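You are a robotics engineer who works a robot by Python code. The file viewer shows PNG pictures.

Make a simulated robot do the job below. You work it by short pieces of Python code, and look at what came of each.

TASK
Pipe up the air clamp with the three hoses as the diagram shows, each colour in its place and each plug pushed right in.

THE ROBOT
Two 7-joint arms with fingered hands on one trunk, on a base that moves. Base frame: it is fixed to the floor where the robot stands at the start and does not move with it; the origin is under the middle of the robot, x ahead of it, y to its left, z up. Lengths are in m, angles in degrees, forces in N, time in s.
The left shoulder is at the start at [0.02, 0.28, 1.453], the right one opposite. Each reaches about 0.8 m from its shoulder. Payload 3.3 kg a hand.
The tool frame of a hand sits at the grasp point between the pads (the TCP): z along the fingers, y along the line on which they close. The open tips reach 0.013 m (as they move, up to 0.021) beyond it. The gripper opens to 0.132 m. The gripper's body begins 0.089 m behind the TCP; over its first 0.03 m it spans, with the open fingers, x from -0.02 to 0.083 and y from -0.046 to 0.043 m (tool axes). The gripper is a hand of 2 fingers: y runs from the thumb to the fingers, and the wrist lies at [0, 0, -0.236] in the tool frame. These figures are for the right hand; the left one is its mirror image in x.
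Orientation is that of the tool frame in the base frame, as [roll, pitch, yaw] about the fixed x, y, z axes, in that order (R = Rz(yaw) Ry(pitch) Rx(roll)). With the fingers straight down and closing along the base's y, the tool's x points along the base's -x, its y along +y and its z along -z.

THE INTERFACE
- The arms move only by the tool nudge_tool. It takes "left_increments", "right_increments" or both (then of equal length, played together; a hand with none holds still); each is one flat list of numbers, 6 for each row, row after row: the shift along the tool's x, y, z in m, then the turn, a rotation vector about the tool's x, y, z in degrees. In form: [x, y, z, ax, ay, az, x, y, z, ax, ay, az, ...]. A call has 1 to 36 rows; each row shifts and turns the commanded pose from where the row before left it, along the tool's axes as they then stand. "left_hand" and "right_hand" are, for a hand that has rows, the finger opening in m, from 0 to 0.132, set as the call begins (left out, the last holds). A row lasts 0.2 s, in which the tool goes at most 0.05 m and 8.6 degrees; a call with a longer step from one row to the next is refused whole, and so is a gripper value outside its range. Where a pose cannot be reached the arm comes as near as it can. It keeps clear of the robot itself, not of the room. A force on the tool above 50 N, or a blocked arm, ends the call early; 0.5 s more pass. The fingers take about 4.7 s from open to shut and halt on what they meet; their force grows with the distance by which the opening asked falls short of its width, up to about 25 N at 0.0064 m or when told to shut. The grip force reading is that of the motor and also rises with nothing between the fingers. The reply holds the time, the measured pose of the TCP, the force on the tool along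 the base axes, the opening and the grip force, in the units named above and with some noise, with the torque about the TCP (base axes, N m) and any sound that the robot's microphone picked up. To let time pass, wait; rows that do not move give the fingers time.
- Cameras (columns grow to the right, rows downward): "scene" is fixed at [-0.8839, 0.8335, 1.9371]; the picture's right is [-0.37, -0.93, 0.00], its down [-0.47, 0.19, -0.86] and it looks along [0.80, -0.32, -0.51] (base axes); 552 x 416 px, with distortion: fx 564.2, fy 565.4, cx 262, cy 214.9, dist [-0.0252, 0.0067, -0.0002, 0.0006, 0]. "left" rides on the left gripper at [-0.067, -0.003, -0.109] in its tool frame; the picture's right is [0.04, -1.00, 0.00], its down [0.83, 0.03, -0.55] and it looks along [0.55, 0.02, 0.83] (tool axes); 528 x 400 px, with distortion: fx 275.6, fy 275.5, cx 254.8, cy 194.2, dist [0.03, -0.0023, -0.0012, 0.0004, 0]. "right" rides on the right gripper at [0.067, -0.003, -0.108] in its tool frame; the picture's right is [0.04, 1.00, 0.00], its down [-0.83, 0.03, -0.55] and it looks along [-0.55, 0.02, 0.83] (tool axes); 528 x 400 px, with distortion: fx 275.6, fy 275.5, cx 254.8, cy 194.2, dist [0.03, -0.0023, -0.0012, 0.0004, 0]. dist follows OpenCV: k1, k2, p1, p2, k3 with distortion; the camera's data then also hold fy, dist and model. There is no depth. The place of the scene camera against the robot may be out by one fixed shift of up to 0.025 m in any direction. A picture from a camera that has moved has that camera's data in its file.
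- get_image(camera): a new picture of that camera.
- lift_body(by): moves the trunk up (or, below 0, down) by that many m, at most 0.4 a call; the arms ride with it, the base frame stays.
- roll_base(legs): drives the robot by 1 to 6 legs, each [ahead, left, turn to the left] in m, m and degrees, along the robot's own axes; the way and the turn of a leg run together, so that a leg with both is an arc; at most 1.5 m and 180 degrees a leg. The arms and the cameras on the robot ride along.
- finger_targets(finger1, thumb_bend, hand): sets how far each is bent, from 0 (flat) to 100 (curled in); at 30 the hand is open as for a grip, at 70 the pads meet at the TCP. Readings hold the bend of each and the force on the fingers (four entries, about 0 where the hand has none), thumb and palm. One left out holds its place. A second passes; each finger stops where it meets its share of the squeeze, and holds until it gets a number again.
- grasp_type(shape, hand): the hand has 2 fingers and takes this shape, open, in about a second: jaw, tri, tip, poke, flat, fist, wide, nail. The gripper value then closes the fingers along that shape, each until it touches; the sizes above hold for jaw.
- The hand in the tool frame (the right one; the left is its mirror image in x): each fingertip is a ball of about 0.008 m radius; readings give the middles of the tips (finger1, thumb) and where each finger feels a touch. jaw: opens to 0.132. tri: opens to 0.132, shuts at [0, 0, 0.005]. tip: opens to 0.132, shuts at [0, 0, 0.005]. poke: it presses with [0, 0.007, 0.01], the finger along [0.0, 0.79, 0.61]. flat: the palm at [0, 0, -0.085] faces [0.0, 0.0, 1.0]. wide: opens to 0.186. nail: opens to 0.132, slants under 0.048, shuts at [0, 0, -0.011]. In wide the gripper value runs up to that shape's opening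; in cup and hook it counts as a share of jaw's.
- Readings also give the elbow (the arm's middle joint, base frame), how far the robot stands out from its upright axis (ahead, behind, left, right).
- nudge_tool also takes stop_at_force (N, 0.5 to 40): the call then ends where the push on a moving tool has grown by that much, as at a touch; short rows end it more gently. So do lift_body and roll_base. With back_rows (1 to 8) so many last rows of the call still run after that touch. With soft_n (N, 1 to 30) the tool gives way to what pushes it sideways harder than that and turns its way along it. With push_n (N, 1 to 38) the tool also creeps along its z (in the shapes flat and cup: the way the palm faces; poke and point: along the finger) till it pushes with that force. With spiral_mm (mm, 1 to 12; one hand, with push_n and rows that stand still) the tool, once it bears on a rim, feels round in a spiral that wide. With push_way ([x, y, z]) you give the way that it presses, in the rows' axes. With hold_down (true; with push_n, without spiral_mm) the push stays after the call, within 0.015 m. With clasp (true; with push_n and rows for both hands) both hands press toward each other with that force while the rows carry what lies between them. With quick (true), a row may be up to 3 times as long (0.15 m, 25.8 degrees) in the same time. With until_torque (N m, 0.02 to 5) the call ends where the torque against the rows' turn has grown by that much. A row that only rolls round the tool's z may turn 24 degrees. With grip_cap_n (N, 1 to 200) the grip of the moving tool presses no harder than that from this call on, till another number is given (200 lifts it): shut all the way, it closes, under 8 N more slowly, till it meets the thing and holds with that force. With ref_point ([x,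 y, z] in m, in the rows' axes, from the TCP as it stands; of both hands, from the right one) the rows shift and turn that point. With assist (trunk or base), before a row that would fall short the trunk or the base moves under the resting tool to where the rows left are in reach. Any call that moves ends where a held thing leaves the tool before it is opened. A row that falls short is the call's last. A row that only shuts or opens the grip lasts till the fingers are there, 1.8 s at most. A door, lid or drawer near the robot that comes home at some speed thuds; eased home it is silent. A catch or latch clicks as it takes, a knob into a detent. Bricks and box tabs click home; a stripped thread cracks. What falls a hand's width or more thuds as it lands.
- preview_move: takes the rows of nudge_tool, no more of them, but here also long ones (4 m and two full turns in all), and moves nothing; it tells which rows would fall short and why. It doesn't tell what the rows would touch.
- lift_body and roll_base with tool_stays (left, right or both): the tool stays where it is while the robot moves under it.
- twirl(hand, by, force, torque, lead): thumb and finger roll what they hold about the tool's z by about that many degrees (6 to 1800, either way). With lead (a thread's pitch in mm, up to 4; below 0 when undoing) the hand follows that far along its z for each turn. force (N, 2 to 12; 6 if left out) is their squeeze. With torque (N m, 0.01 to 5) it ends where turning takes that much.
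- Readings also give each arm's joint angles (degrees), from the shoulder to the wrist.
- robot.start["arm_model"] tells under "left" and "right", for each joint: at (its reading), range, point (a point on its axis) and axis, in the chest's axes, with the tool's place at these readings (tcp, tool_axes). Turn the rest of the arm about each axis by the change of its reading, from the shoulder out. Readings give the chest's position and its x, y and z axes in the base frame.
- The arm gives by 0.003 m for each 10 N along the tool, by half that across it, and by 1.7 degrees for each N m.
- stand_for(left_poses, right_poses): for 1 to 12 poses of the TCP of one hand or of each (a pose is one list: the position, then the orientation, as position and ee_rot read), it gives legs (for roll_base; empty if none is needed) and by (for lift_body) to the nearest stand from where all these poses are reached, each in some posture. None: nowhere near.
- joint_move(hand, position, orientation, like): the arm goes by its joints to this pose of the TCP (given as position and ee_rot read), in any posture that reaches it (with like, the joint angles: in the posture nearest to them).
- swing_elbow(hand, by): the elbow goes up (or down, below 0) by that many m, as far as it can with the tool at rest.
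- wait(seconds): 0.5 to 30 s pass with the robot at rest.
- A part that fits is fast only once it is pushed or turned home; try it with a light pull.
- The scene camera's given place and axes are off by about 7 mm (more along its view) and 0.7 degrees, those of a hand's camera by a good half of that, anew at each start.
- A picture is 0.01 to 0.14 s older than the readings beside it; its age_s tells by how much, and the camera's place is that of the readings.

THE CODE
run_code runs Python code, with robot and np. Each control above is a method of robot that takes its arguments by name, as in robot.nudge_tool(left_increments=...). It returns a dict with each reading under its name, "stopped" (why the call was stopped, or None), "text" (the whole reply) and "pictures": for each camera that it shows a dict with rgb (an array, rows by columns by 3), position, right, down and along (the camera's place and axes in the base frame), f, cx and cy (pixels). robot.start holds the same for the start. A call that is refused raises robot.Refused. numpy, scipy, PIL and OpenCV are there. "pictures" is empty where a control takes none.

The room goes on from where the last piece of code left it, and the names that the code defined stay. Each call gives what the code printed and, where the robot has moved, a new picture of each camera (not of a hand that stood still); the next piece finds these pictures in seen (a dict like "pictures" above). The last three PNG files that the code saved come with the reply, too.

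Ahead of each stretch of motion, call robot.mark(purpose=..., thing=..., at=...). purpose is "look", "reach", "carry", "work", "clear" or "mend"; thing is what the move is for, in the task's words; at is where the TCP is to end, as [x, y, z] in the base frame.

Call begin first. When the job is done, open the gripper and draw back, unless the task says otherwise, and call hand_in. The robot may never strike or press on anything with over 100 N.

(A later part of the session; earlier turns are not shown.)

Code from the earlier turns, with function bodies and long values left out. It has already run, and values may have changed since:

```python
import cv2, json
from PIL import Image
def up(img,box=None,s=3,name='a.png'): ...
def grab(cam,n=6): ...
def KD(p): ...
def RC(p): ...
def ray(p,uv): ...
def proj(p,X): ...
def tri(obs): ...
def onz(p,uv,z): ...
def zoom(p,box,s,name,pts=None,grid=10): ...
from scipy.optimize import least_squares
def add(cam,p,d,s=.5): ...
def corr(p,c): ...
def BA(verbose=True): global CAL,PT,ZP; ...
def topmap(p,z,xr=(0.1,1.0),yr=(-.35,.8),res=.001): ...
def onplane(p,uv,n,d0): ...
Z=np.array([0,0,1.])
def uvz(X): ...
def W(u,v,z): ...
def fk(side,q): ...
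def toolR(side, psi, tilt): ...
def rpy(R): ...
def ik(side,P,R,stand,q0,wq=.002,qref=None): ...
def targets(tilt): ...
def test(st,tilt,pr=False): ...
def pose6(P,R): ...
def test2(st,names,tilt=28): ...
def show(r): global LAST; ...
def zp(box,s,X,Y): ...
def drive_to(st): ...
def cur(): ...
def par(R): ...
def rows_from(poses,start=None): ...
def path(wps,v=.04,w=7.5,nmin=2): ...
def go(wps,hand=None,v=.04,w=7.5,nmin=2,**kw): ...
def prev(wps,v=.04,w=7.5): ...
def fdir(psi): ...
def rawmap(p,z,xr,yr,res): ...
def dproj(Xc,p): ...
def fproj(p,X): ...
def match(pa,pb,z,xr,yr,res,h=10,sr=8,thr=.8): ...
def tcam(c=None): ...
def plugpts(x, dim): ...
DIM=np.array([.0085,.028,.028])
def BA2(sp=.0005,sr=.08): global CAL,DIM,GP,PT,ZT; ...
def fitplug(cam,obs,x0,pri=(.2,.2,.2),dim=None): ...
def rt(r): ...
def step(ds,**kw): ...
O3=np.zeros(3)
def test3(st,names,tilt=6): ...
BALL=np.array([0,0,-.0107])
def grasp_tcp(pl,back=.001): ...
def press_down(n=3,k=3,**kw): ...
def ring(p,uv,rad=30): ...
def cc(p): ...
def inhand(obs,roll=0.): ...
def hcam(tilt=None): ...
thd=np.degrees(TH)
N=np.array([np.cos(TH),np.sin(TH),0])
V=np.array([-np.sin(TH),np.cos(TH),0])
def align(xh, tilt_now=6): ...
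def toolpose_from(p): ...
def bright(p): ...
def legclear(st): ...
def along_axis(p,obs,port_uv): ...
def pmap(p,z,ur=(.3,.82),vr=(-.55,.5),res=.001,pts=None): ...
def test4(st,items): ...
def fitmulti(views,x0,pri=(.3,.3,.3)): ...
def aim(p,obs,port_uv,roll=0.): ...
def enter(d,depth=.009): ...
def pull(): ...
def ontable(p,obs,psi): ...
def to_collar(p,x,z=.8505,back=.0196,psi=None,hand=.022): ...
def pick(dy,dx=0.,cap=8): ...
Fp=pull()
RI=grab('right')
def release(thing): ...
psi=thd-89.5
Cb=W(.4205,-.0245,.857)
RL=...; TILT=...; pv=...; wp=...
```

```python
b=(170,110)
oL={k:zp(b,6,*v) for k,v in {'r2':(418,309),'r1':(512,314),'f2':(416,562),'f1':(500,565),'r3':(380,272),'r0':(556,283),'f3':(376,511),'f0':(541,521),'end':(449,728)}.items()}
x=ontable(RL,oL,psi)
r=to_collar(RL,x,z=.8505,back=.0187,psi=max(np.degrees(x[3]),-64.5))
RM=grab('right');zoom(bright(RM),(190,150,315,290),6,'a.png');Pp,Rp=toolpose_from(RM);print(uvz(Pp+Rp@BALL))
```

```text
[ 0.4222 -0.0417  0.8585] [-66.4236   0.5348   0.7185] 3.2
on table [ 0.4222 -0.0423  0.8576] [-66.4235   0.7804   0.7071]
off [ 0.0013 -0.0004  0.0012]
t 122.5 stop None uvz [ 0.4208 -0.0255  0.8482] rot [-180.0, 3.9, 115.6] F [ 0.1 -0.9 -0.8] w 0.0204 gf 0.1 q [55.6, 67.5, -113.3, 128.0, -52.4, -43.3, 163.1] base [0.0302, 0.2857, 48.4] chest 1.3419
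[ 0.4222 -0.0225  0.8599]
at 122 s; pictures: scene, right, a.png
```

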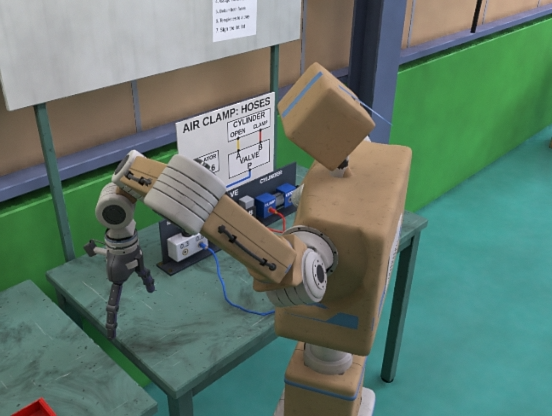

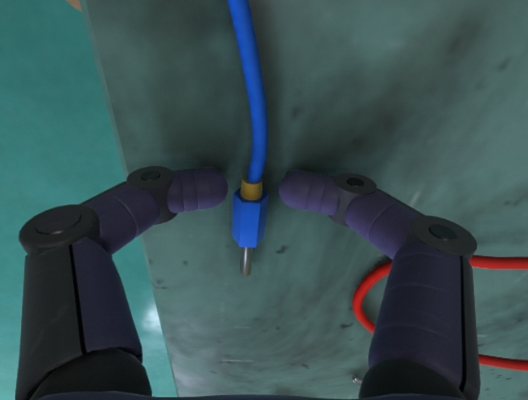

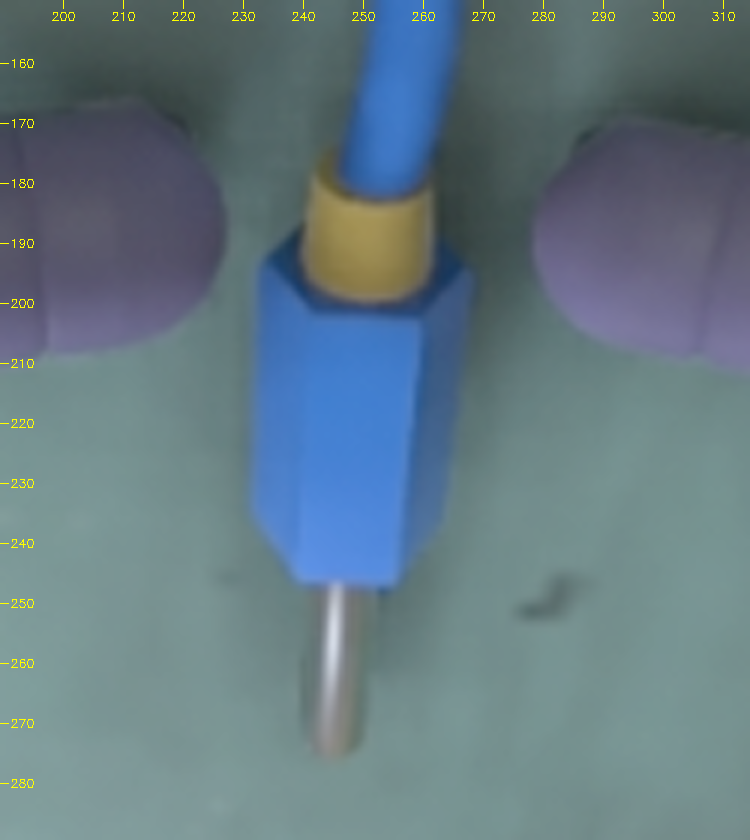

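```python
P,R=cur()
r=step([-.0012*Z-.0008*fdir(-64.5)-.0007*R[:,1]]+[O3]*5,right_hand=0.,grip_cap_n=14)
RN=grab('right');zoom(bright(RN),(190,150,315,290),5,'b.png')
robot.mark(purpose='carry',thing='second blue hose plug',at=[float(a) for a in PT['P']-.08*N-.01*Z])
P,R=cur()
r=go([(P+.012*Z+.002*N,-64,TILT),(P+.036*Z+.02*N,-54,TILT)],v=.009,w=4);rt(r)
RO=grab('right');zoom(bright(RO),(190,150,315,295),6,'a.png')
```

```text
t 124.0 stop None uvz [ 0.4213 -0.0234  0.8473] rot [-180.0, 3.9, 115.6] F [0.1 0.4 0.3] w 0.0055 gf 6.4 q [55.4, 67.3, -113.3, 127.9, -52.3, -43.5, 163.1] base [0.0302, 0.2857, 48.4] chest 1.3419
right_mean force: [0.01, 0.17, 0.37]; right_wrist_torque: [0.01, -0.01, 0.03]; right_finger forces: [3.3, 0.1, 0.0, 0.0, 3.7, 0.1]; right_fingertips: [[-0.0007, 0.0091, -0.0101], [0.0002, -0.0109, -0.0119]]; right_touch: [[-0.0012, 0.0031, -0.01], [-0.0002, -0.0048, -0.0095]]
t 125.9 stop None uvz [ 0.44   -0.0232  0.8863] rot [180.0, 4.3, 126.2] F [ 0.3 -0.9 -0.6] w 0.0048 gf 6.1 q [62.9, 69.4, -110.7, 134.1, -64.5, -39.5, 161.6] base [0.0302, 0.2857, 48.4] chest 1.3419
right_wrist_torque: [0.01, -0.04, 0.01]; right_finger forces: [3.4, 0.0, 0.0, 0.0, 3.5, 0.0]; right_fingertips: [[-0.0007, 0.0091, -0.0101], [0.0002, -0.0109, -0.0119]]; right_touch: [[-0.0018, 0.0035, -0.0097], [-0.001, -0.0049, -0.0102]]
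at 126 s; pictures: scene, right, b.png, a.png
```

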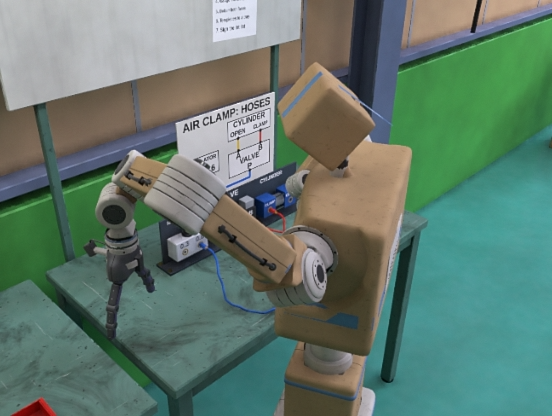

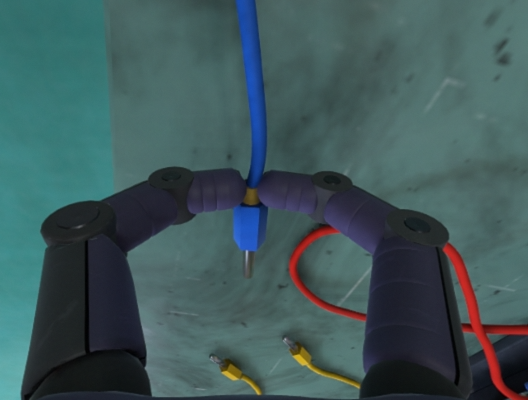

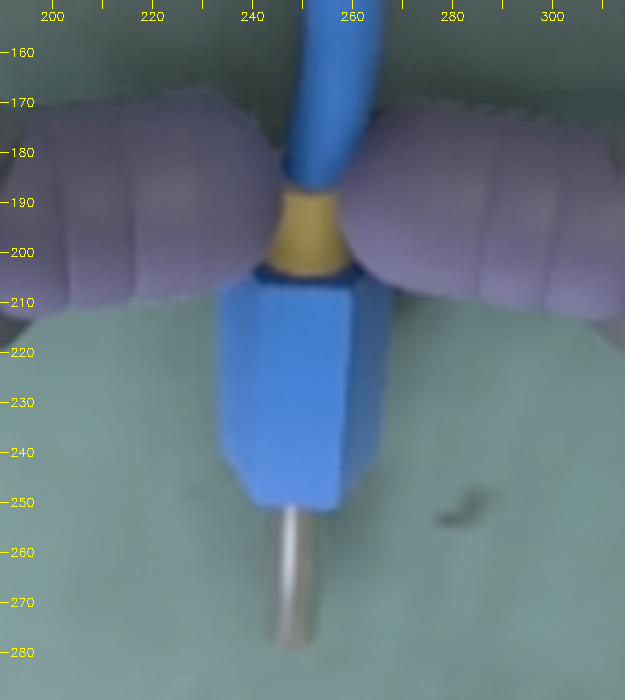

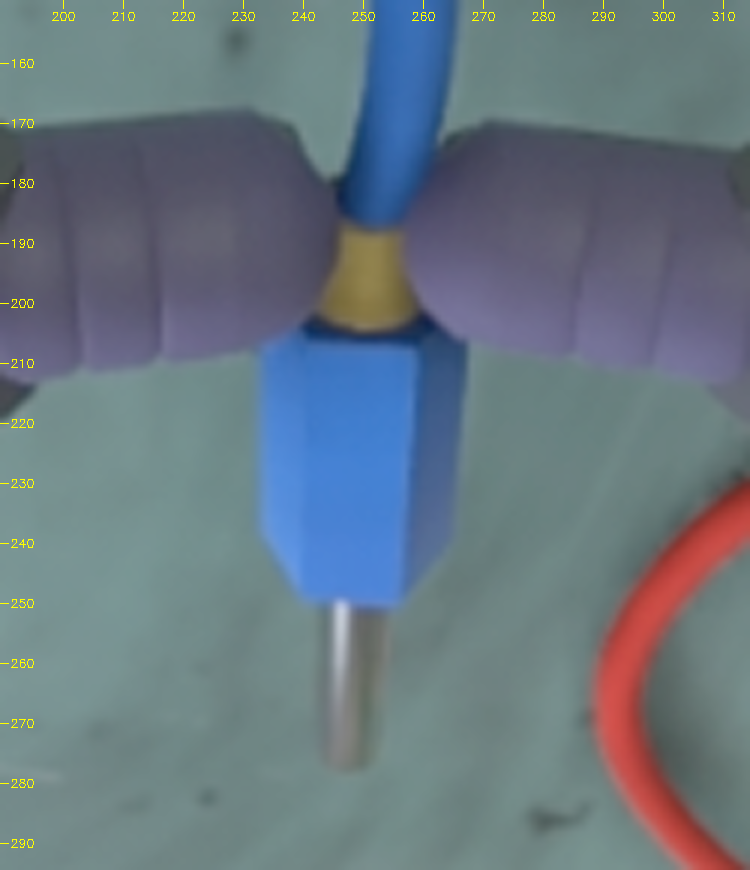

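```python
b=(190,150)
oO={k:zp(b,6,*v) for k,v in {'r2':(305,340),'r1':(419,347),'f2':(303,601),'f1':(402,607),'f3':(259,529),'f0':(455,542),'end':(347,752)}.items()}
xh,sd,c_=inhand(oO);print(xh[:3],np.degrees(xh[3:]),c_)
tipT,ps,tl=align(xh,TILT);tl=max(tl,1.)
tgt=PT['P']-.012*N-toolR('right',ps,tl)@tipT;print(uvz(tgt),ps,tl)
wp=[(W(.52,.01,.93),-20,4),(W(.61,.008,.925),16,4),(tgt,ps,tl)]
pv=robot.preview_move(right_increments=path(wp+[(tgt+.052*N,ps,tl)],.03,7))['text'];print(pv)
if 'every row' in pv:
    r=go(wp,v=.03,w=7,hand=0.,grip_cap_n=16);rt(r)
    RP=grab('right');Pp,Rp=toolpose_from(RP);print(uvz(Pp+Rp@tipT),uvz(PT['P']))
    zoom(bright(RP),(200,180,305,325),7,'a.png',fproj(cc(RP),[PT['P'],Pp+Rp@tipT]))
```

```text
[ 0.0151 -0.0017  0.0119] [-0.4417 -1.5287  2.6268] 0.8506389240764117
[ 0.6865 -0.0033  0.9004] 23.204792653643143 5.528683890452979
every row is in reach
right fingertips at the last pose, as now bent (base frame): [[0.679, 0.29, 0.91], [0.687, 0.271, 0.911]]
t 129.4 stop None uvz [ 0.6856 -0.005   0.8991] rot [179.7, 5.8, -157.1] F [ 0.2  0.4 -0.2] w 0.0022 gf 7.3 q [76.0, 60.7, -103.3, 84.9, -59.6, -9.0, 49.2] base [0.0302, 0.2857, 48.4] chest 1.3435
right_wrist_torque: [0.01, 0.05, 0.0]; right_finger forces: [5.2, 0.1, 0.0, 0.0, 5.2, 0.0]; right_fingertips: [[0.0006, 0.0085, -0.0117], [0.0005, -0.0109, -0.0113]]; right_touch: [[-0.0001, 0.0035, -0.009], [-0.0013, -0.0047, -0.0094]]
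[ 0.7434 -0.006   0.9139] [ 0.7564 -0.0049  0.9128]
at 129 s; pictures: scene, right, a.png
```

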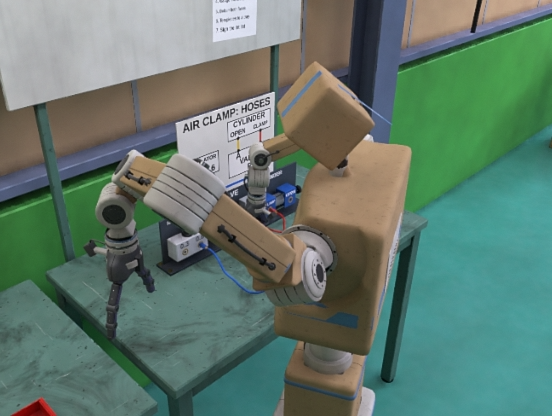

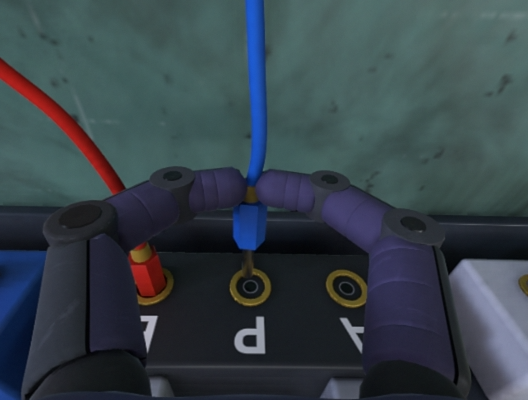

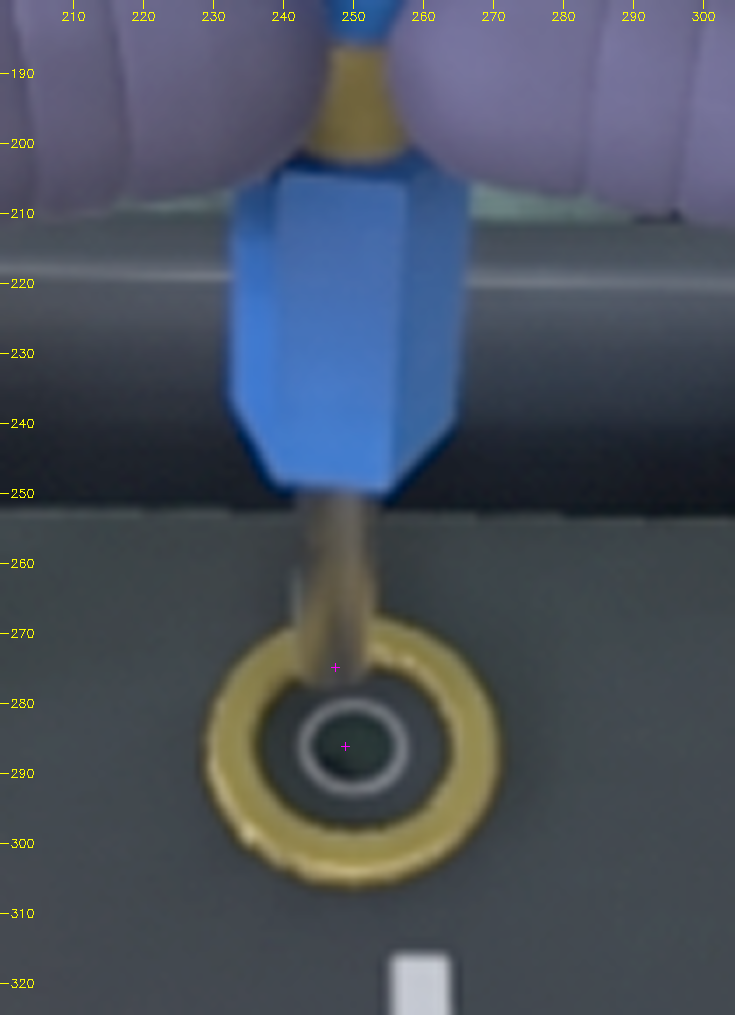

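```python
b=(200,180)
oP={k:zp(b,7,*v) for k,v in {'r2':(281,173),'r1':(408,183),'f2':(275,486),'f1':(391,492),'f3':(227,395),'f0':(458,420),'end':(331,668)}.items()}
ZPIN=None
def inhand(obs,roll=0.):
    c=hcam();x0=np.array([0.02,0,0.01,0,0,roll])
    def f(x):
        Q=plugpts(x,DIM);r=np.r_[((fproj(c,np.array([Q[k] for k in obs]))-np.array(list(obs.values())))/.6).ravel(),(x[3:]-x0[3:])/.4]
        return r if ZPIN is None else np.r_[r,(x[2]-x[0]*np.tan(x[4])-ZPIN)/.0007]
    s=least_squares(f,x0,x_scale=[.001]*3+[.01]*3);return s.x,np.sqrt(np.diag(np.linalg.inv(s.jac.T@s.jac))),s.cost
d=aim(RP,oP,zp(b,7,353,747));ZPIN=.0083;d=aim(RP,oP,zp(b,7,353,747))
robot.mark(purpose='work',thing='second blue hose plug',at=[float(a) for a in tgt+.0415*N])
def enter(d,depth=.009):
    lat=d[1]*V+d[2]*Z;n=int(round((d[0]+depth-.004)/.0035))
    return step([lat*.7+.0015*N,lat*.3+.0025*N]+[(d[0]+depth-.004)/n*N]*n,stop_at_force=5)
r=enter(d);RQ=grab('right');zoom(bright(RQ),(200,170,305,315),6,'a.png')
```

```text
in hand [ 0.0144 -0.0019  0.0119] [-0.5511 -0.8159  4.7385] 3.0 axis [ 0.9998 -0.0067  0.0208] port [ 0.7562 -0.0043  0.9129] d [ 0.0135  0.0021 -0.0014]
in hand [ 0.0173 -0.0019  0.0089] [-0.5598  0.4808  4.7281] 4.9 axis [ 0.999  -0.007   0.0435] port [ 0.7562 -0.0043  0.9129] d [0.0105 0.002  0.0004]
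t 131.4 stop stopped in row 6 (right hand): the force on the tool changed by as much as was asked; the commanded pose now lies on the row's line, as far along as the tool got uvz [ 0.7028 -0.0019  0.8996] rot [179.8, 5.7, -157.2] F [-1.6 -1.   0.9] w 0.002 gf 10.6 q [77.5, 57.4, -105.5, 78.5, -58.8, -5.7, 47.2] base [0.0302, 0.2857, 48.4] chest 1.3443
right_wrist_torque: [0.01, 0.0, -0.03]; right_finger forces: [6.9, 0.0, 0.0, 0.1, 8.0, 0.0]; right_fingertips: [[0.0006, 0.0085, -0.0117], [0.0005, -0.0109, -0.0113]]; right_touch: [[-0.0001, 0.0022, -0.0093], [-0.0014, -0.0047, -0.009]]; stopped in row 6 (right hand): the force on the tool changed by as much as was asked; the commanded pose now lies on the row's line, as far along as the tool got
at 131 s; pictures: scene, right, a.png
```

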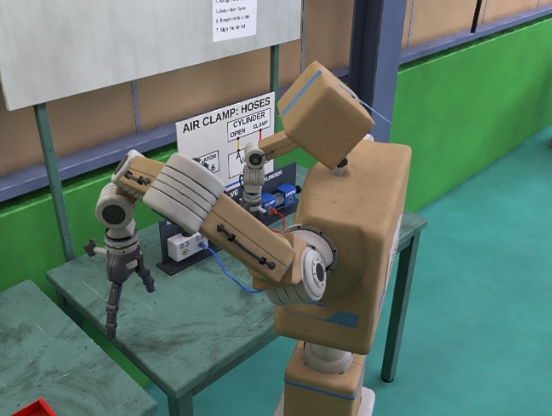

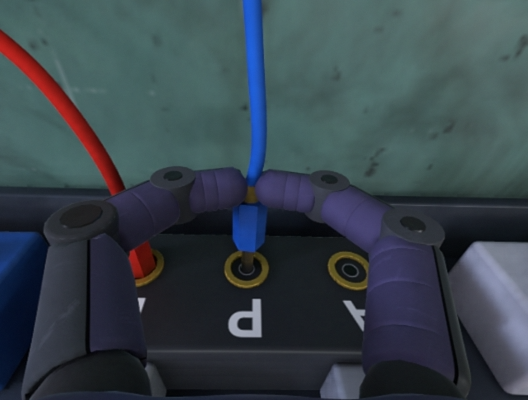

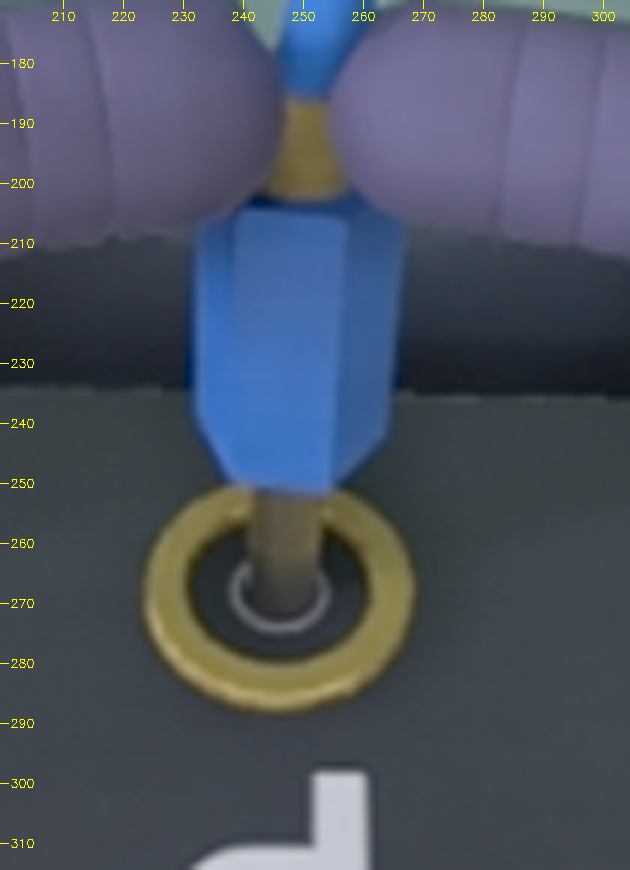

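```python
Pp,Rp=toolpose_from(RQ);print(uvz(Pp+Rp@[0,-.0017,-.0083]))
r=step([.002*Z-.0007*V,.0015*Z+.002*N]+[.003*N]*11,right_hand=0.,grip_cap_n=25,stop_at_force=30)
RR=grab('right');zoom(bright(RR),(200,150,305,295),6,'a.png')
```

```text
[ 0.7026 -0.0032  0.9094]
t 134.3 stop None uvz [ 0.7241 -0.0034  0.9028] rot [-179.9, 5.2, -157.0] F [-28.3  -0.3   3.6] w 0.0021 gf 25.2 q [77.8, 52.4, -105.9, 66.6, -59.7, -0.4, 41.8] base [0.03, 0.2857, 48.4] chest 1.3449
right_wrist_torque: [0.09, -0.2, -0.09]; right_finger forces: [23.2, 0.1, 0.0, 0.0, 31.7, 0.0]; right_fingertips: [[0.0006, 0.0085, -0.0117], [0.0001, -0.0103, -0.012]]; right_touch: [[-0.0021, 0.004, -0.0097], [-0.0023, -0.0054, -0.0091]]; heard: snap
at 134 s; pictures: scene, right, left, a.png
```

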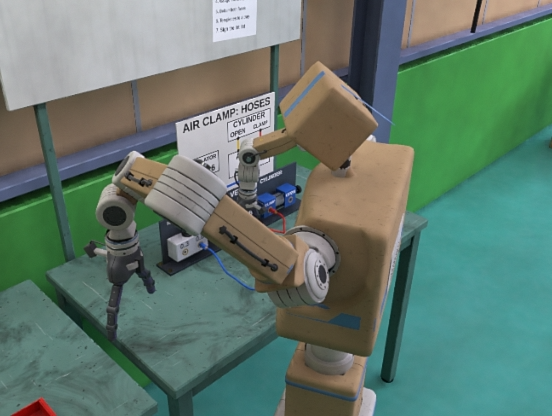

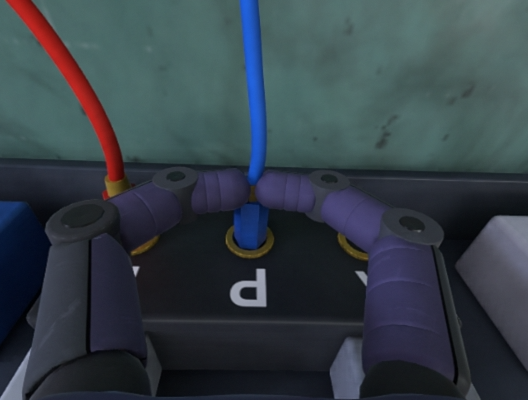

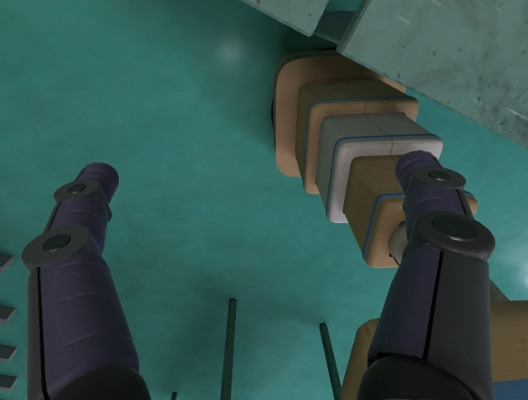

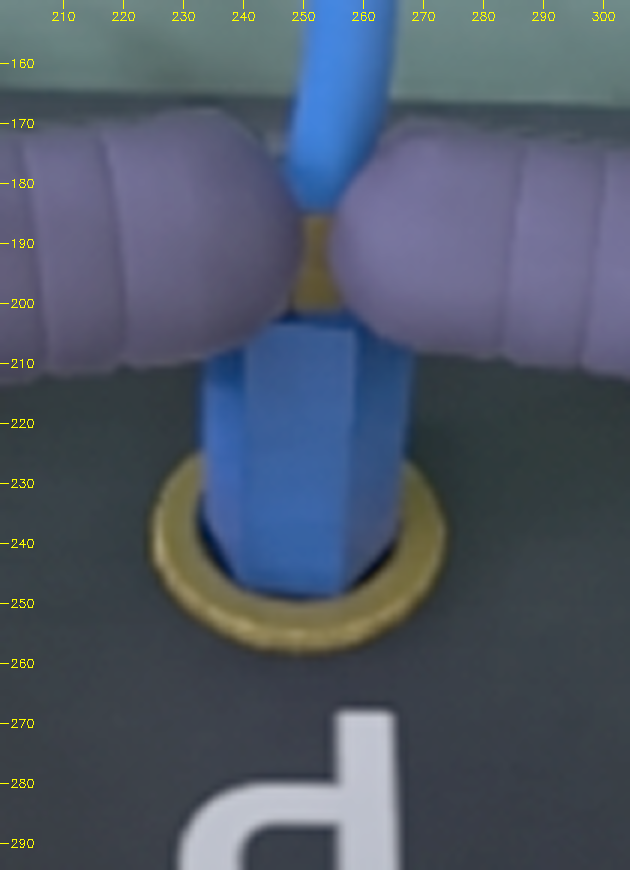

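```python
Fp=pull();RS=grab('right');zoom(bright(RS),(200,150,305,295),4,'b.png')
if Fp>2:
    P,R=cur();robot.mark(purpose='clear',thing='second blue hose plug',at=[float(a) for a in P+.075*Z-.04*N])
    step([.001*N,O3,O3,.004*Z,.012*Z-.002*N,.022*Z-.008*N,.024*Z-.016*N,.013*Z-.014*N],right_hand=.019)
    RT=grab('right');Image.fromarray(cv2.resize(bright(RT),None,fx=2,fy=2,interpolation=cv2.INTER_CUBIC)).save('a.png')
it=[('Y2',PT['pY2']-.02*fdir(156),156,4),('Y1',PT['pY1']-.02*fdir(154),154,4),('A',PT['A']-.02*N,thd,2),('OP',PT['OP']-.02*N,thd,2)]
for st in [(.15,.13,25.6,1.343),(.15,.10,25.6,1.343)]: test4(st,it)
```

```text
t 135.4 stop None uvz [ 0.7235 -0.0036  0.9028] rot [179.8, 5.7, -157.2] F [ 1.4 -2.6  2.7] w 0.0017 gf 25.1 q [77.8, 54.7, -105.0, 71.4, -59.5, -2.9, 43.7] base [0.0304, 0.2858, 48.4] chest 1.3442
right_mean force: [1.83, -2.41, 2.54]; right_wrist_torque: [-0.01, 0.02, -0.03]; right_finger forces: [18.9, 0.0, 0.0, 0.0, 20.7, 0.0]; right_fingertips: [[0.0006, 0.0085, -0.0117], [0.0001, -0.0103, -0.012]]; right_touch: [[-0.0006, 0.0033, -0.0088], [0.0004, -0.0055, -0.0097]]
pull [ 0.755  -2.9304  2.54  ]
(0.15, 0.13, 25.6, 1.343) leg 0.098 Y2 [2, 92, -64, 94, -30, 3, -106] Y1 [31, 81, -73, 88, -49, -1, -103] A [79, 19, -111, 42, -64, 9, 53] OP [72, 61, -101, 47, -62, 10, 16]
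(0.15, 0.1, 25.6, 1.343) leg 0.119 Y2 [4, 91, -62, 98, -33, -2, -103] Y1 [36, 79, -76, 91, -51, -5, -98] A [80, 11, -118, 33, -63, 16, 55] OP [73, 60, -101, 53, -62, 7, 22]
at 135 s; pictures: scene, left, b.png
```

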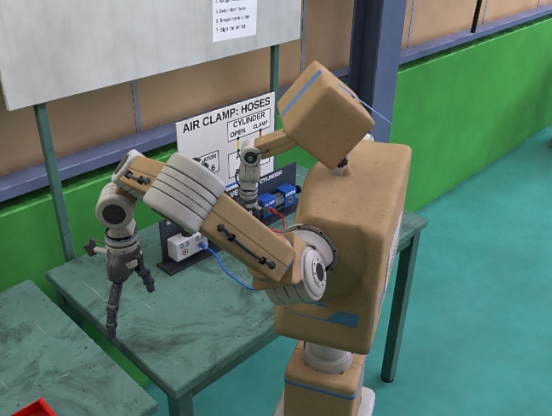

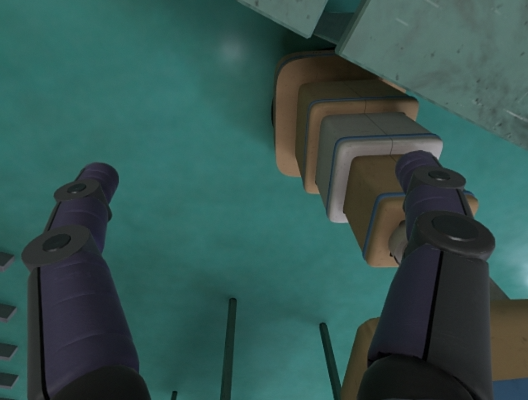

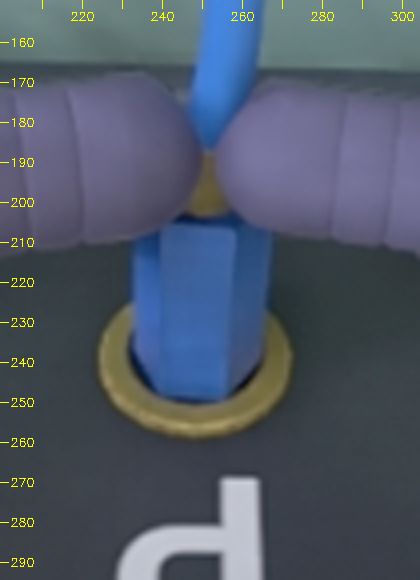

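```python
r=step([-.002*N,O3,O3]);Fp=uvz(np.array(r['right_mean force']))[0];print(Fp)
if Fp>2:
    P,R=cur();robot.mark(purpose='clear',thing='second blue hose plug',at=[float(a) for a in P+.075*Z-.04*N])
    step([.001*N,O3,O3,.004*Z,.012*Z-.002*N,.022*Z-.008*N,.024*Z-.016*N,.013*Z-.014*N],right_hand=.019)
    RT=grab('right');Image.fromarray(cv2.resize(bright(RT),None,fx=2,fy=2,interpolation=cv2.INTER_CUBIC)).save('a.png')
```

```text
t 136.1 stop None uvz [ 0.7232 -0.0035  0.9029] rot [179.8, 5.7, -157.2] F [ 4.3 -2.8  1.1] w 0.0017 gf 25.3 q [77.8, 54.9, -104.9, 71.7, -59.5, -3.0, 43.8] base [0.0302, 0.2857, 48.4] chest 1.3442
right_mean force: [4.14, -0.97, 1.73]; right_wrist_torque: [-0.01, 0.05, -0.01]; right_finger forces: [18.6, 0.1, 0.0, 0.0, 20.1, 0.0]; right_fingertips: [[0.0006, 0.0085, -0.0117], [0.0001, -0.0103, -0.012]]; right_touch: [[-0.0011, 0.0025, -0.0091], [-0.0013, -0.0051, -0.0094]]
3.4422319778891826
t 138.1 stop None uvz [ 0.6796 -0.0024  0.9773] rot [179.8, 5.9, -157.1] F [ 0.3 -0.6  0.3] w 0.0195 gf 0.1 q [86.5, 65.4, -99.9, 94.9, -73.2, -7.4, 54.8] base [0.0302, 0.2857, 48.4] chest 1.3452
right_wrist_torque: [0.0, 0.01, 0.03]; right_finger forces: [0.1, 0.0, 0.1, 0.1, 0.1, 0.0]; right_fingertips: [[-0.0001, 0.018, -0.0107], [-0.0006, -0.0183, -0.0106]]
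at 138 s; pictures: scene, right, a.png
```

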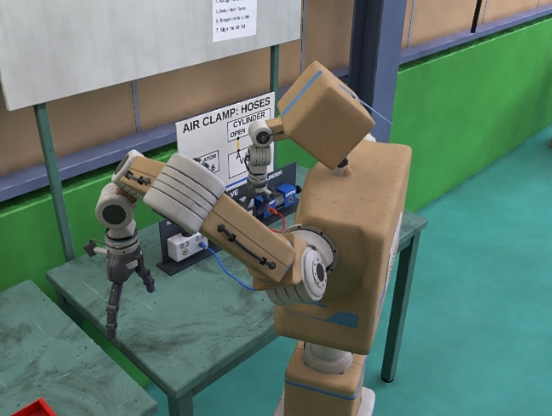

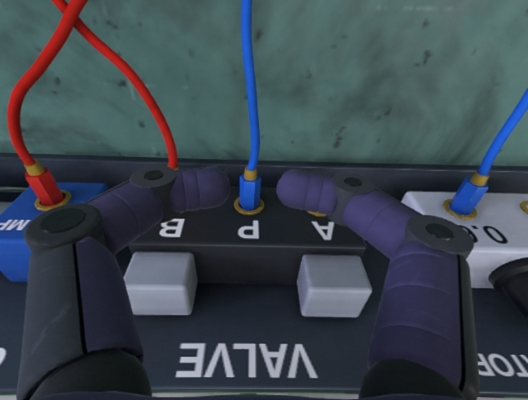

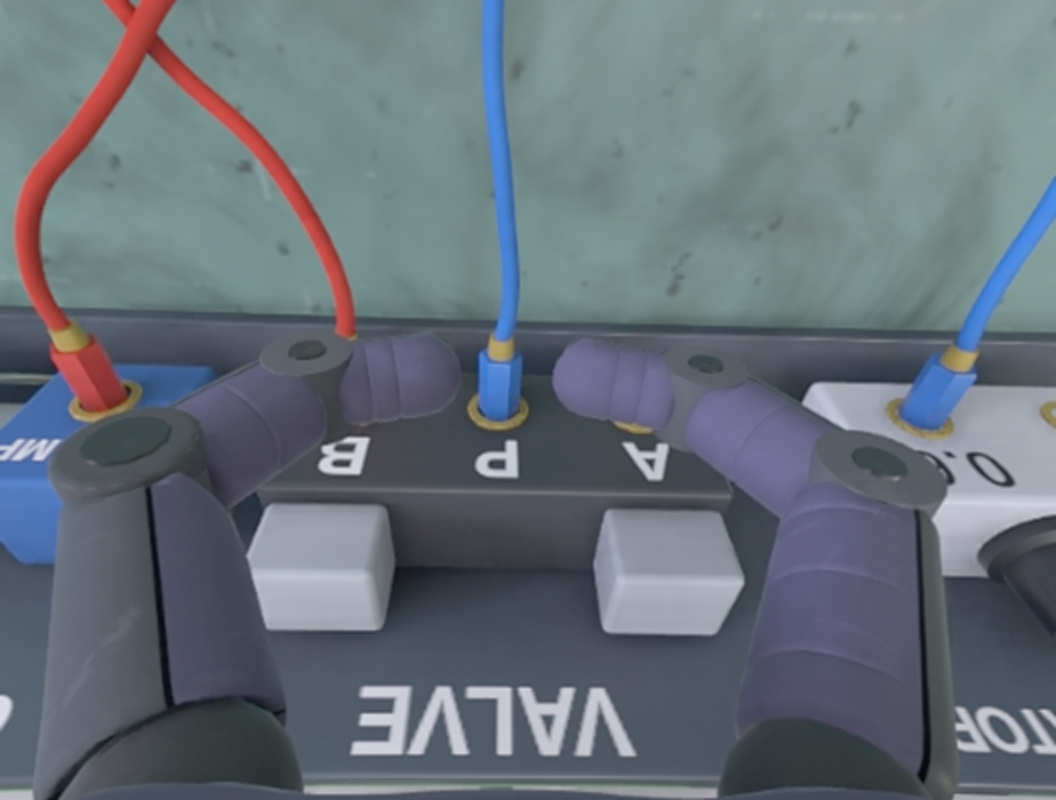

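```python
TILT=4;psi=155.8;Cy=PT['pY2']-.019*fdir(psi);Cy[2]=.857
robot.mark(purpose='reach',thing='yellow hose plug',at=[float(a) for a in Cy-.01*Z])
r=robot.roll_base(legs=drive_to((.155,.14,25.6)));show(r)
wp=[(W(.58,-.25,.975),90,4),(Cy+.025*Z,psi,TILT)]
pv=robot.preview_move(right_increments=path(wp+[(Cy-.011*Z,psi,TILT)],.03,7.8))['text'];print(pv)
if 'every row' in pv:
    r=go(wp,v=.03,w=7.8,hand=.024);RU=grab('right');zoom(RU,(170,110,340,270),6,'a.png')
```

```text
t 139.5 stop None uvz [ 0.6975 -0.1106  0.9779] rot [179.9, 5.7, -156.8] F [ 0.6  0.1 -0.4] w 0.0196 gf 0.1 q [86.6, 65.0, -99.9, 94.7, -73.5, -7.2, 55.0] base [0.0887, 0.1859, 48.9] chest 1.3452
every row is in reach
right fingertips at the last pose, as now bent (base frame): [[0.59, -0.132, 0.856], [0.605, -0.099, 0.856]]
t 143.9 stop None uvz [ 0.5055 -0.3385  0.8816] rot [-179.7, 4.0, -24.4] F [-1.1 -0.4  0.7] w 0.0224 gf 0.1 q [72.1, 101.8, -121.7, 98.8, -41.8, 0.9, -112.4] base [0.0886, 0.1862, 48.9] chest 1.3429
at 144 s; pictures: scene, right, left, a.png
```

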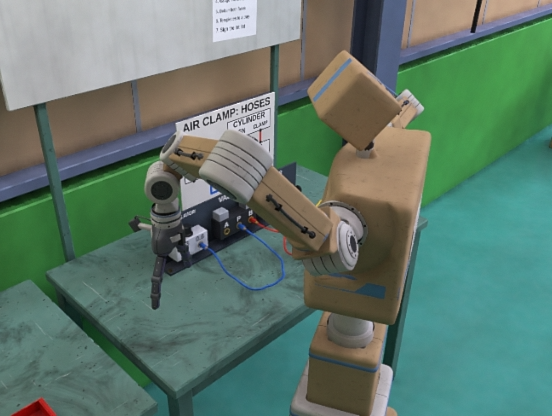

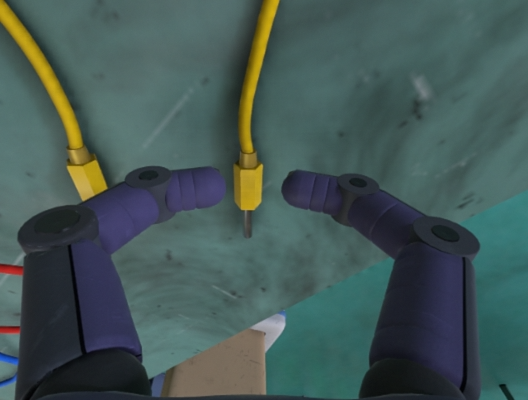

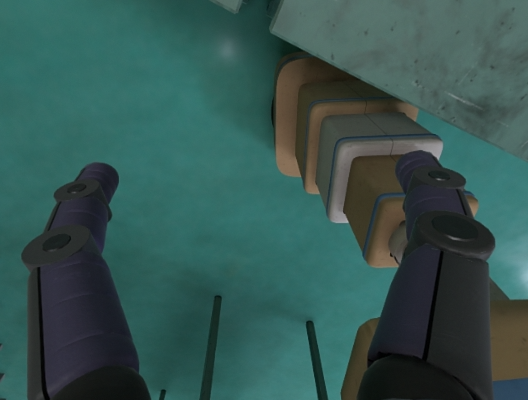

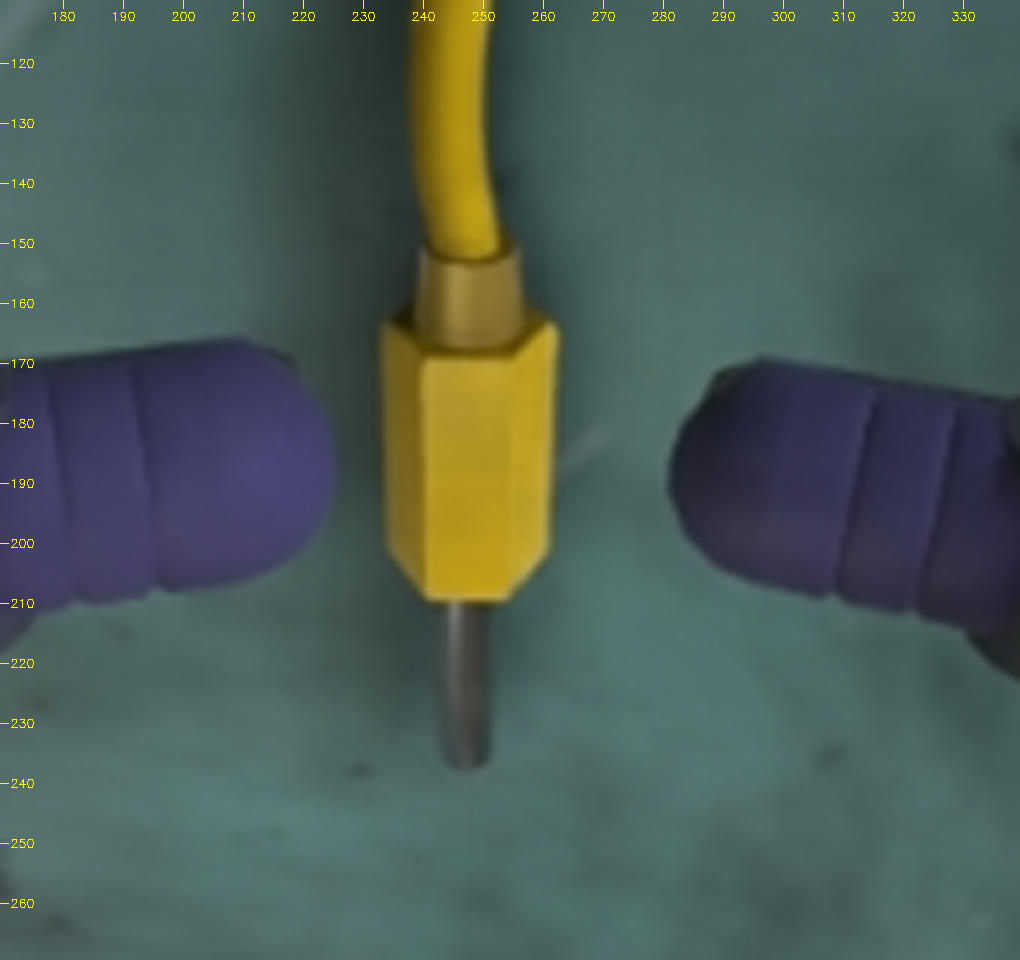

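```python
b=(170,110)
oU={k:zp(b,6,*v) for k,v in {'r2':(421,357),'r1':(514,359),'f2':(426,600),'f1':(507,601),'r3':(382,323),'r0':(559,324),'f3':(386,548),'f0':(550,550),'end':(467,755)}.items()}
x=ontable(RU,oU,psi)
r=to_collar(RU,x,z=.85,back=.0192,hand=None)
RV=grab('right');zoom(RV,(190,150,315,290),6,'a.png');Pp,Rp=toolpose_from(RV);print(uvz(Pp+Rp@BALL))
```

```text
[ 0.4956 -0.3194  0.8603] [156.4289  -0.5797  -0.155 ] 4.4
on table [ 0.4944 -0.318   0.8577] [156.4494   0.4362  -0.1514]
off [0.0012 0.0024 0.0016]
t 145.1 stop None uvz [ 0.5063 -0.3313  0.8505] rot [179.8, 4.2, -23.6] F [ 0.1 -0.5  0.2] w 0.0224 gf 0.0 q [69.2, 94.8, -127.7, 95.0, -32.9, 1.3, -109.4] base [0.0886, 0.1862, 48.9] chest 1.3429
[ 0.5082 -0.3315  0.8633]
at 145 s; pictures: scene, right, a.png
```

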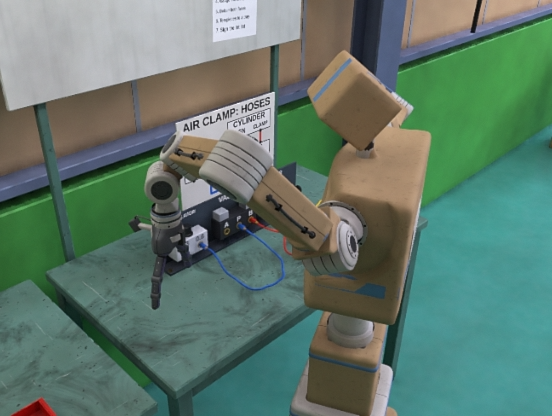

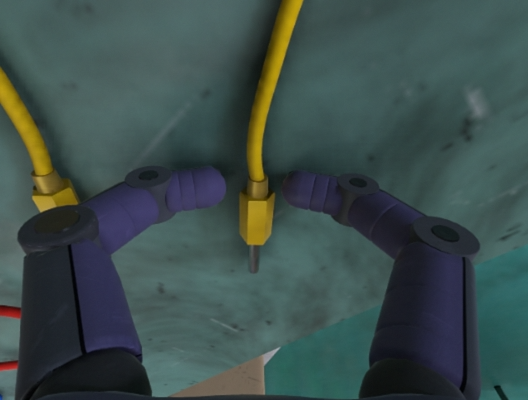

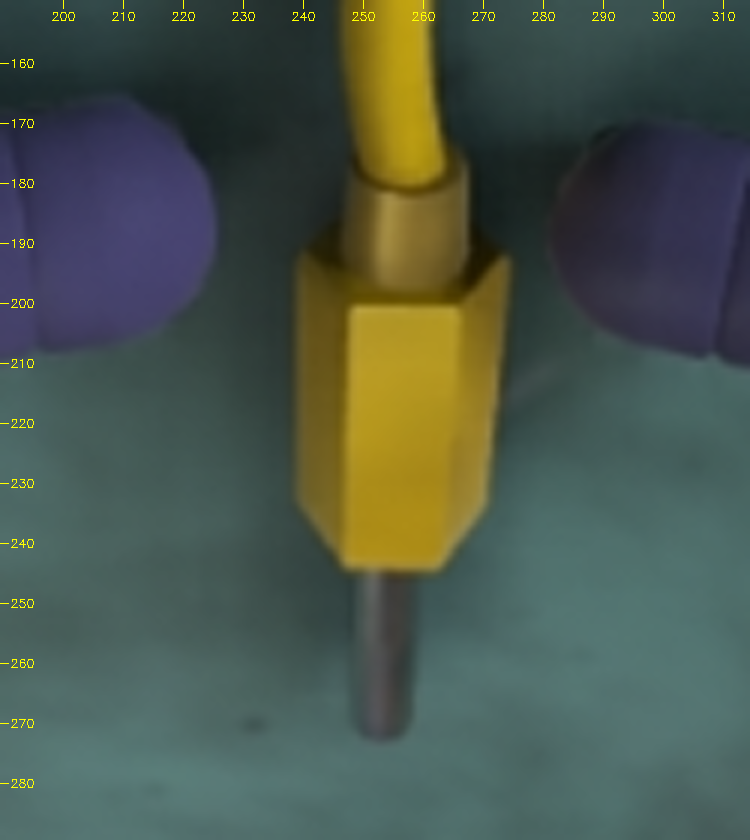

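```python
P,R=cur()
r=step([-.002*Z-.0005*fdir(156.4)+.002*R[:,1],-.0014*Z]+[O3]*5,right_hand=0.,grip_cap_n=14)
RW=grab('right');zoom(RW,(190,150,315,290),5,'b.png')
robot.mark(purpose='carry',thing='yellow hose plug',at=[float(a) for a in PT['A']-.075*N-.009*Z])
r=step([.004*Z,.008*Z,.010*Z+.002*V,.012*Z+.005*V,.010*Z+.007*V])
RX=grab('right');zoom(RX,(190,150,315,295),6,'a.png')
```

```text
t 146.6 stop None uvz [ 0.5047 -0.3337  0.8469] rot [179.8, 4.2, -23.5] F [0.1 0.6 1. ] w 0.0045 gf 14.0 q [68.5, 94.2, -128.6, 94.3, -31.4, 1.6, -109.3] base [0.0886, 0.1862, 48.9] chest 1.3429
right_mean force: [-0.06, 0.06, 1.57]; right_wrist_torque: [-0.02, 0.0, -0.03]; right_finger forces: [9.6, 0.1, 0.0, 0.0, 8.8, 0.0]; right_fingertips: [[0.0, 0.0089, -0.0105], [0.0001, -0.0115, -0.0118]]; right_touch: [[0.0008, 0.0035, -0.0105], [0.0002, -0.0052, -0.0109]]
t 148.0 stop None uvz [ 0.5047 -0.3202  0.8897] rot [179.6, 4.1, -23.7] F [ 0.5 -0.1 -0.6] w 0.0039 gf 14.2 q [71.1, 102.0, -117.9, 103.3, -45.0, -2.0, -109.6] base [0.0886, 0.1862, 48.9] chest 1.3429
right_wrist_torque: [0.01, -0.01, 0.02]; right_finger forces: [9.8, 0.0, 0.0, 0.0, 9.1, 0.0]; right_fingertips: [[0.0, 0.0089, -0.0105], [0.0001, -0.0115, -0.0118]]; right_touch: [[0.0001, 0.0028, -0.0111], [-0.0012, -0.005, -0.011]]
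at 148 s; pictures: scene, right, b.png, a.png
```

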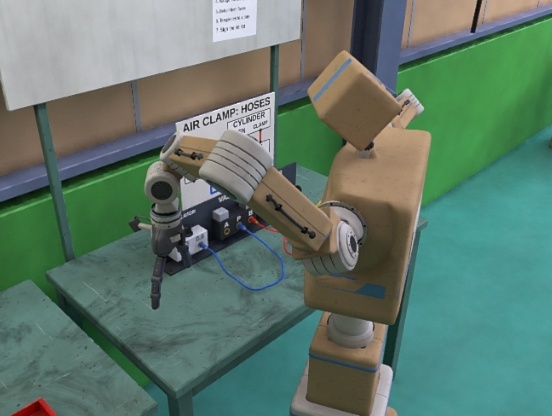

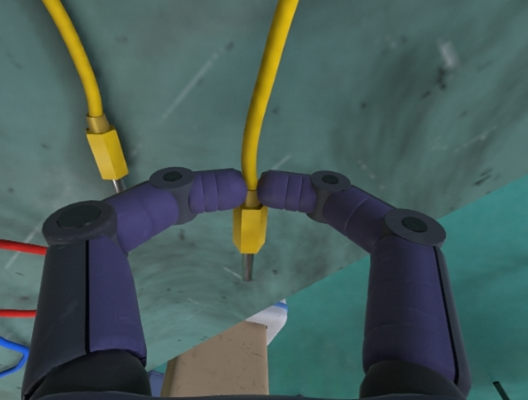

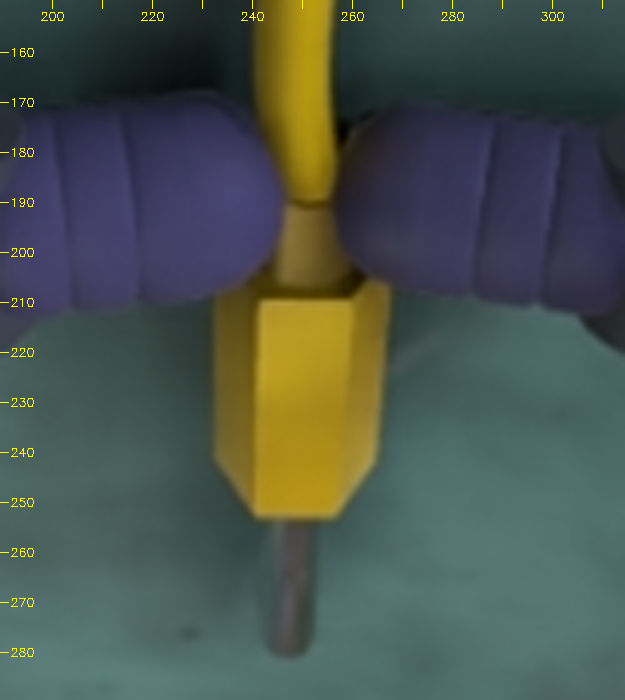

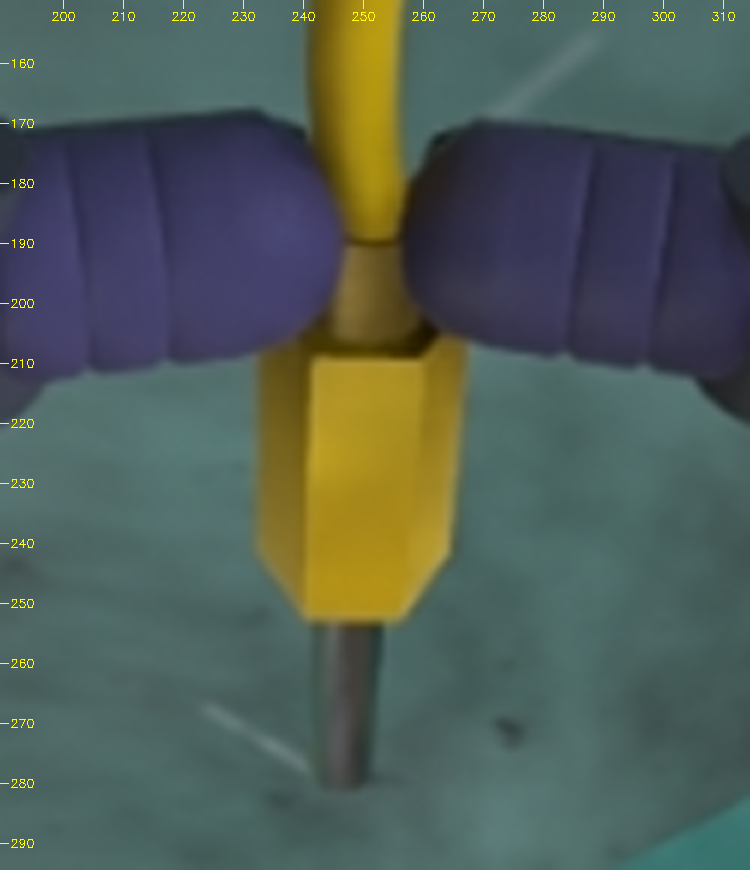

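```python
b=(190,150);ZPIN=.0103
oX={k:zp(b,6,*v) for k,v in {'r2':(311,357),'r1':(424,358),'f2':(305,619),'f1':(404,620),'f3':(256,547),'f0':(452,550),'end':(341,772)}.items()}
xh,sd,c_=inhand(oX);print(xh[:3],np.degrees(xh[3:]),c_)
tipT,ps,tl=align(xh,TILT);tl=max(tl-1,1.)
tgt=PT['A']-.013*N-toolR('right',ps,tl)@tipT;print(uvz(tgt),ps,tl)
wp=[(W(.50,-.2,.96),135,4),(W(.53,-.05,.985),95,4),(W(.61,.04,.965),45,4),(tgt,ps,tl)]
pv=robot.preview_move(right_increments=path(wp+[(tgt+.053*N,ps,tl)],.03,7))['text'];print(pv)
if 'every row' in pv:
    r=go(wp,v=.03,w=7,hand=0.,grip_cap_n=16);rt(r)
    RY=grab('right');Pp,Rp=toolpose_from(RY);print(uvz(Pp+Rp@tipT),uvz(PT['A']))
    zoom(bright(RY),(200,180,305,325),7,'a.png',fproj(cc(RY),[PT['A'],Pp+Rp@tipT]))
```

```text
[ 0.0179 -0.0018  0.0106] [-0.8691  0.1796 -1.3426] 2.5135249074669908
[0.6818 0.0538 0.9032] 23.63223071685797 2.8204468412872714
every row is in reach
right fingertips at the last pose, as now bent (base frame): [[0.651, 0.343, 0.916], [0.659, 0.324, 0.917]]
t 153.5 stop None uvz [0.6815 0.0556 0.9045] rot [179.5, 3.1, -156.0] F [-0.9  0.2 -0.1] w 0.0031 gf 15.8 q [81.1, 33.3, -107.9, 77.4, -64.4, -5.4, 69.4] base [0.0886, 0.1862, 48.9] chest 1.3437
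right_wrist_torque: [0.0, 0.01, -0.01]; right_finger forces: [11.4, 0.1, 0.0, 0.0, 10.7, 0.0]; right_fingertips: [[-0.0002, 0.0089, -0.0105], [0.0001, -0.0115, -0.0118]]; right_touch: [[0.0001, 0.0025, -0.0105], [-0.0016, -0.0056, -0.0112]]
[0.745  0.0547 0.9152] [0.756  0.0523 0.9127]
at 154 s; pictures: scene, right, a.png
```

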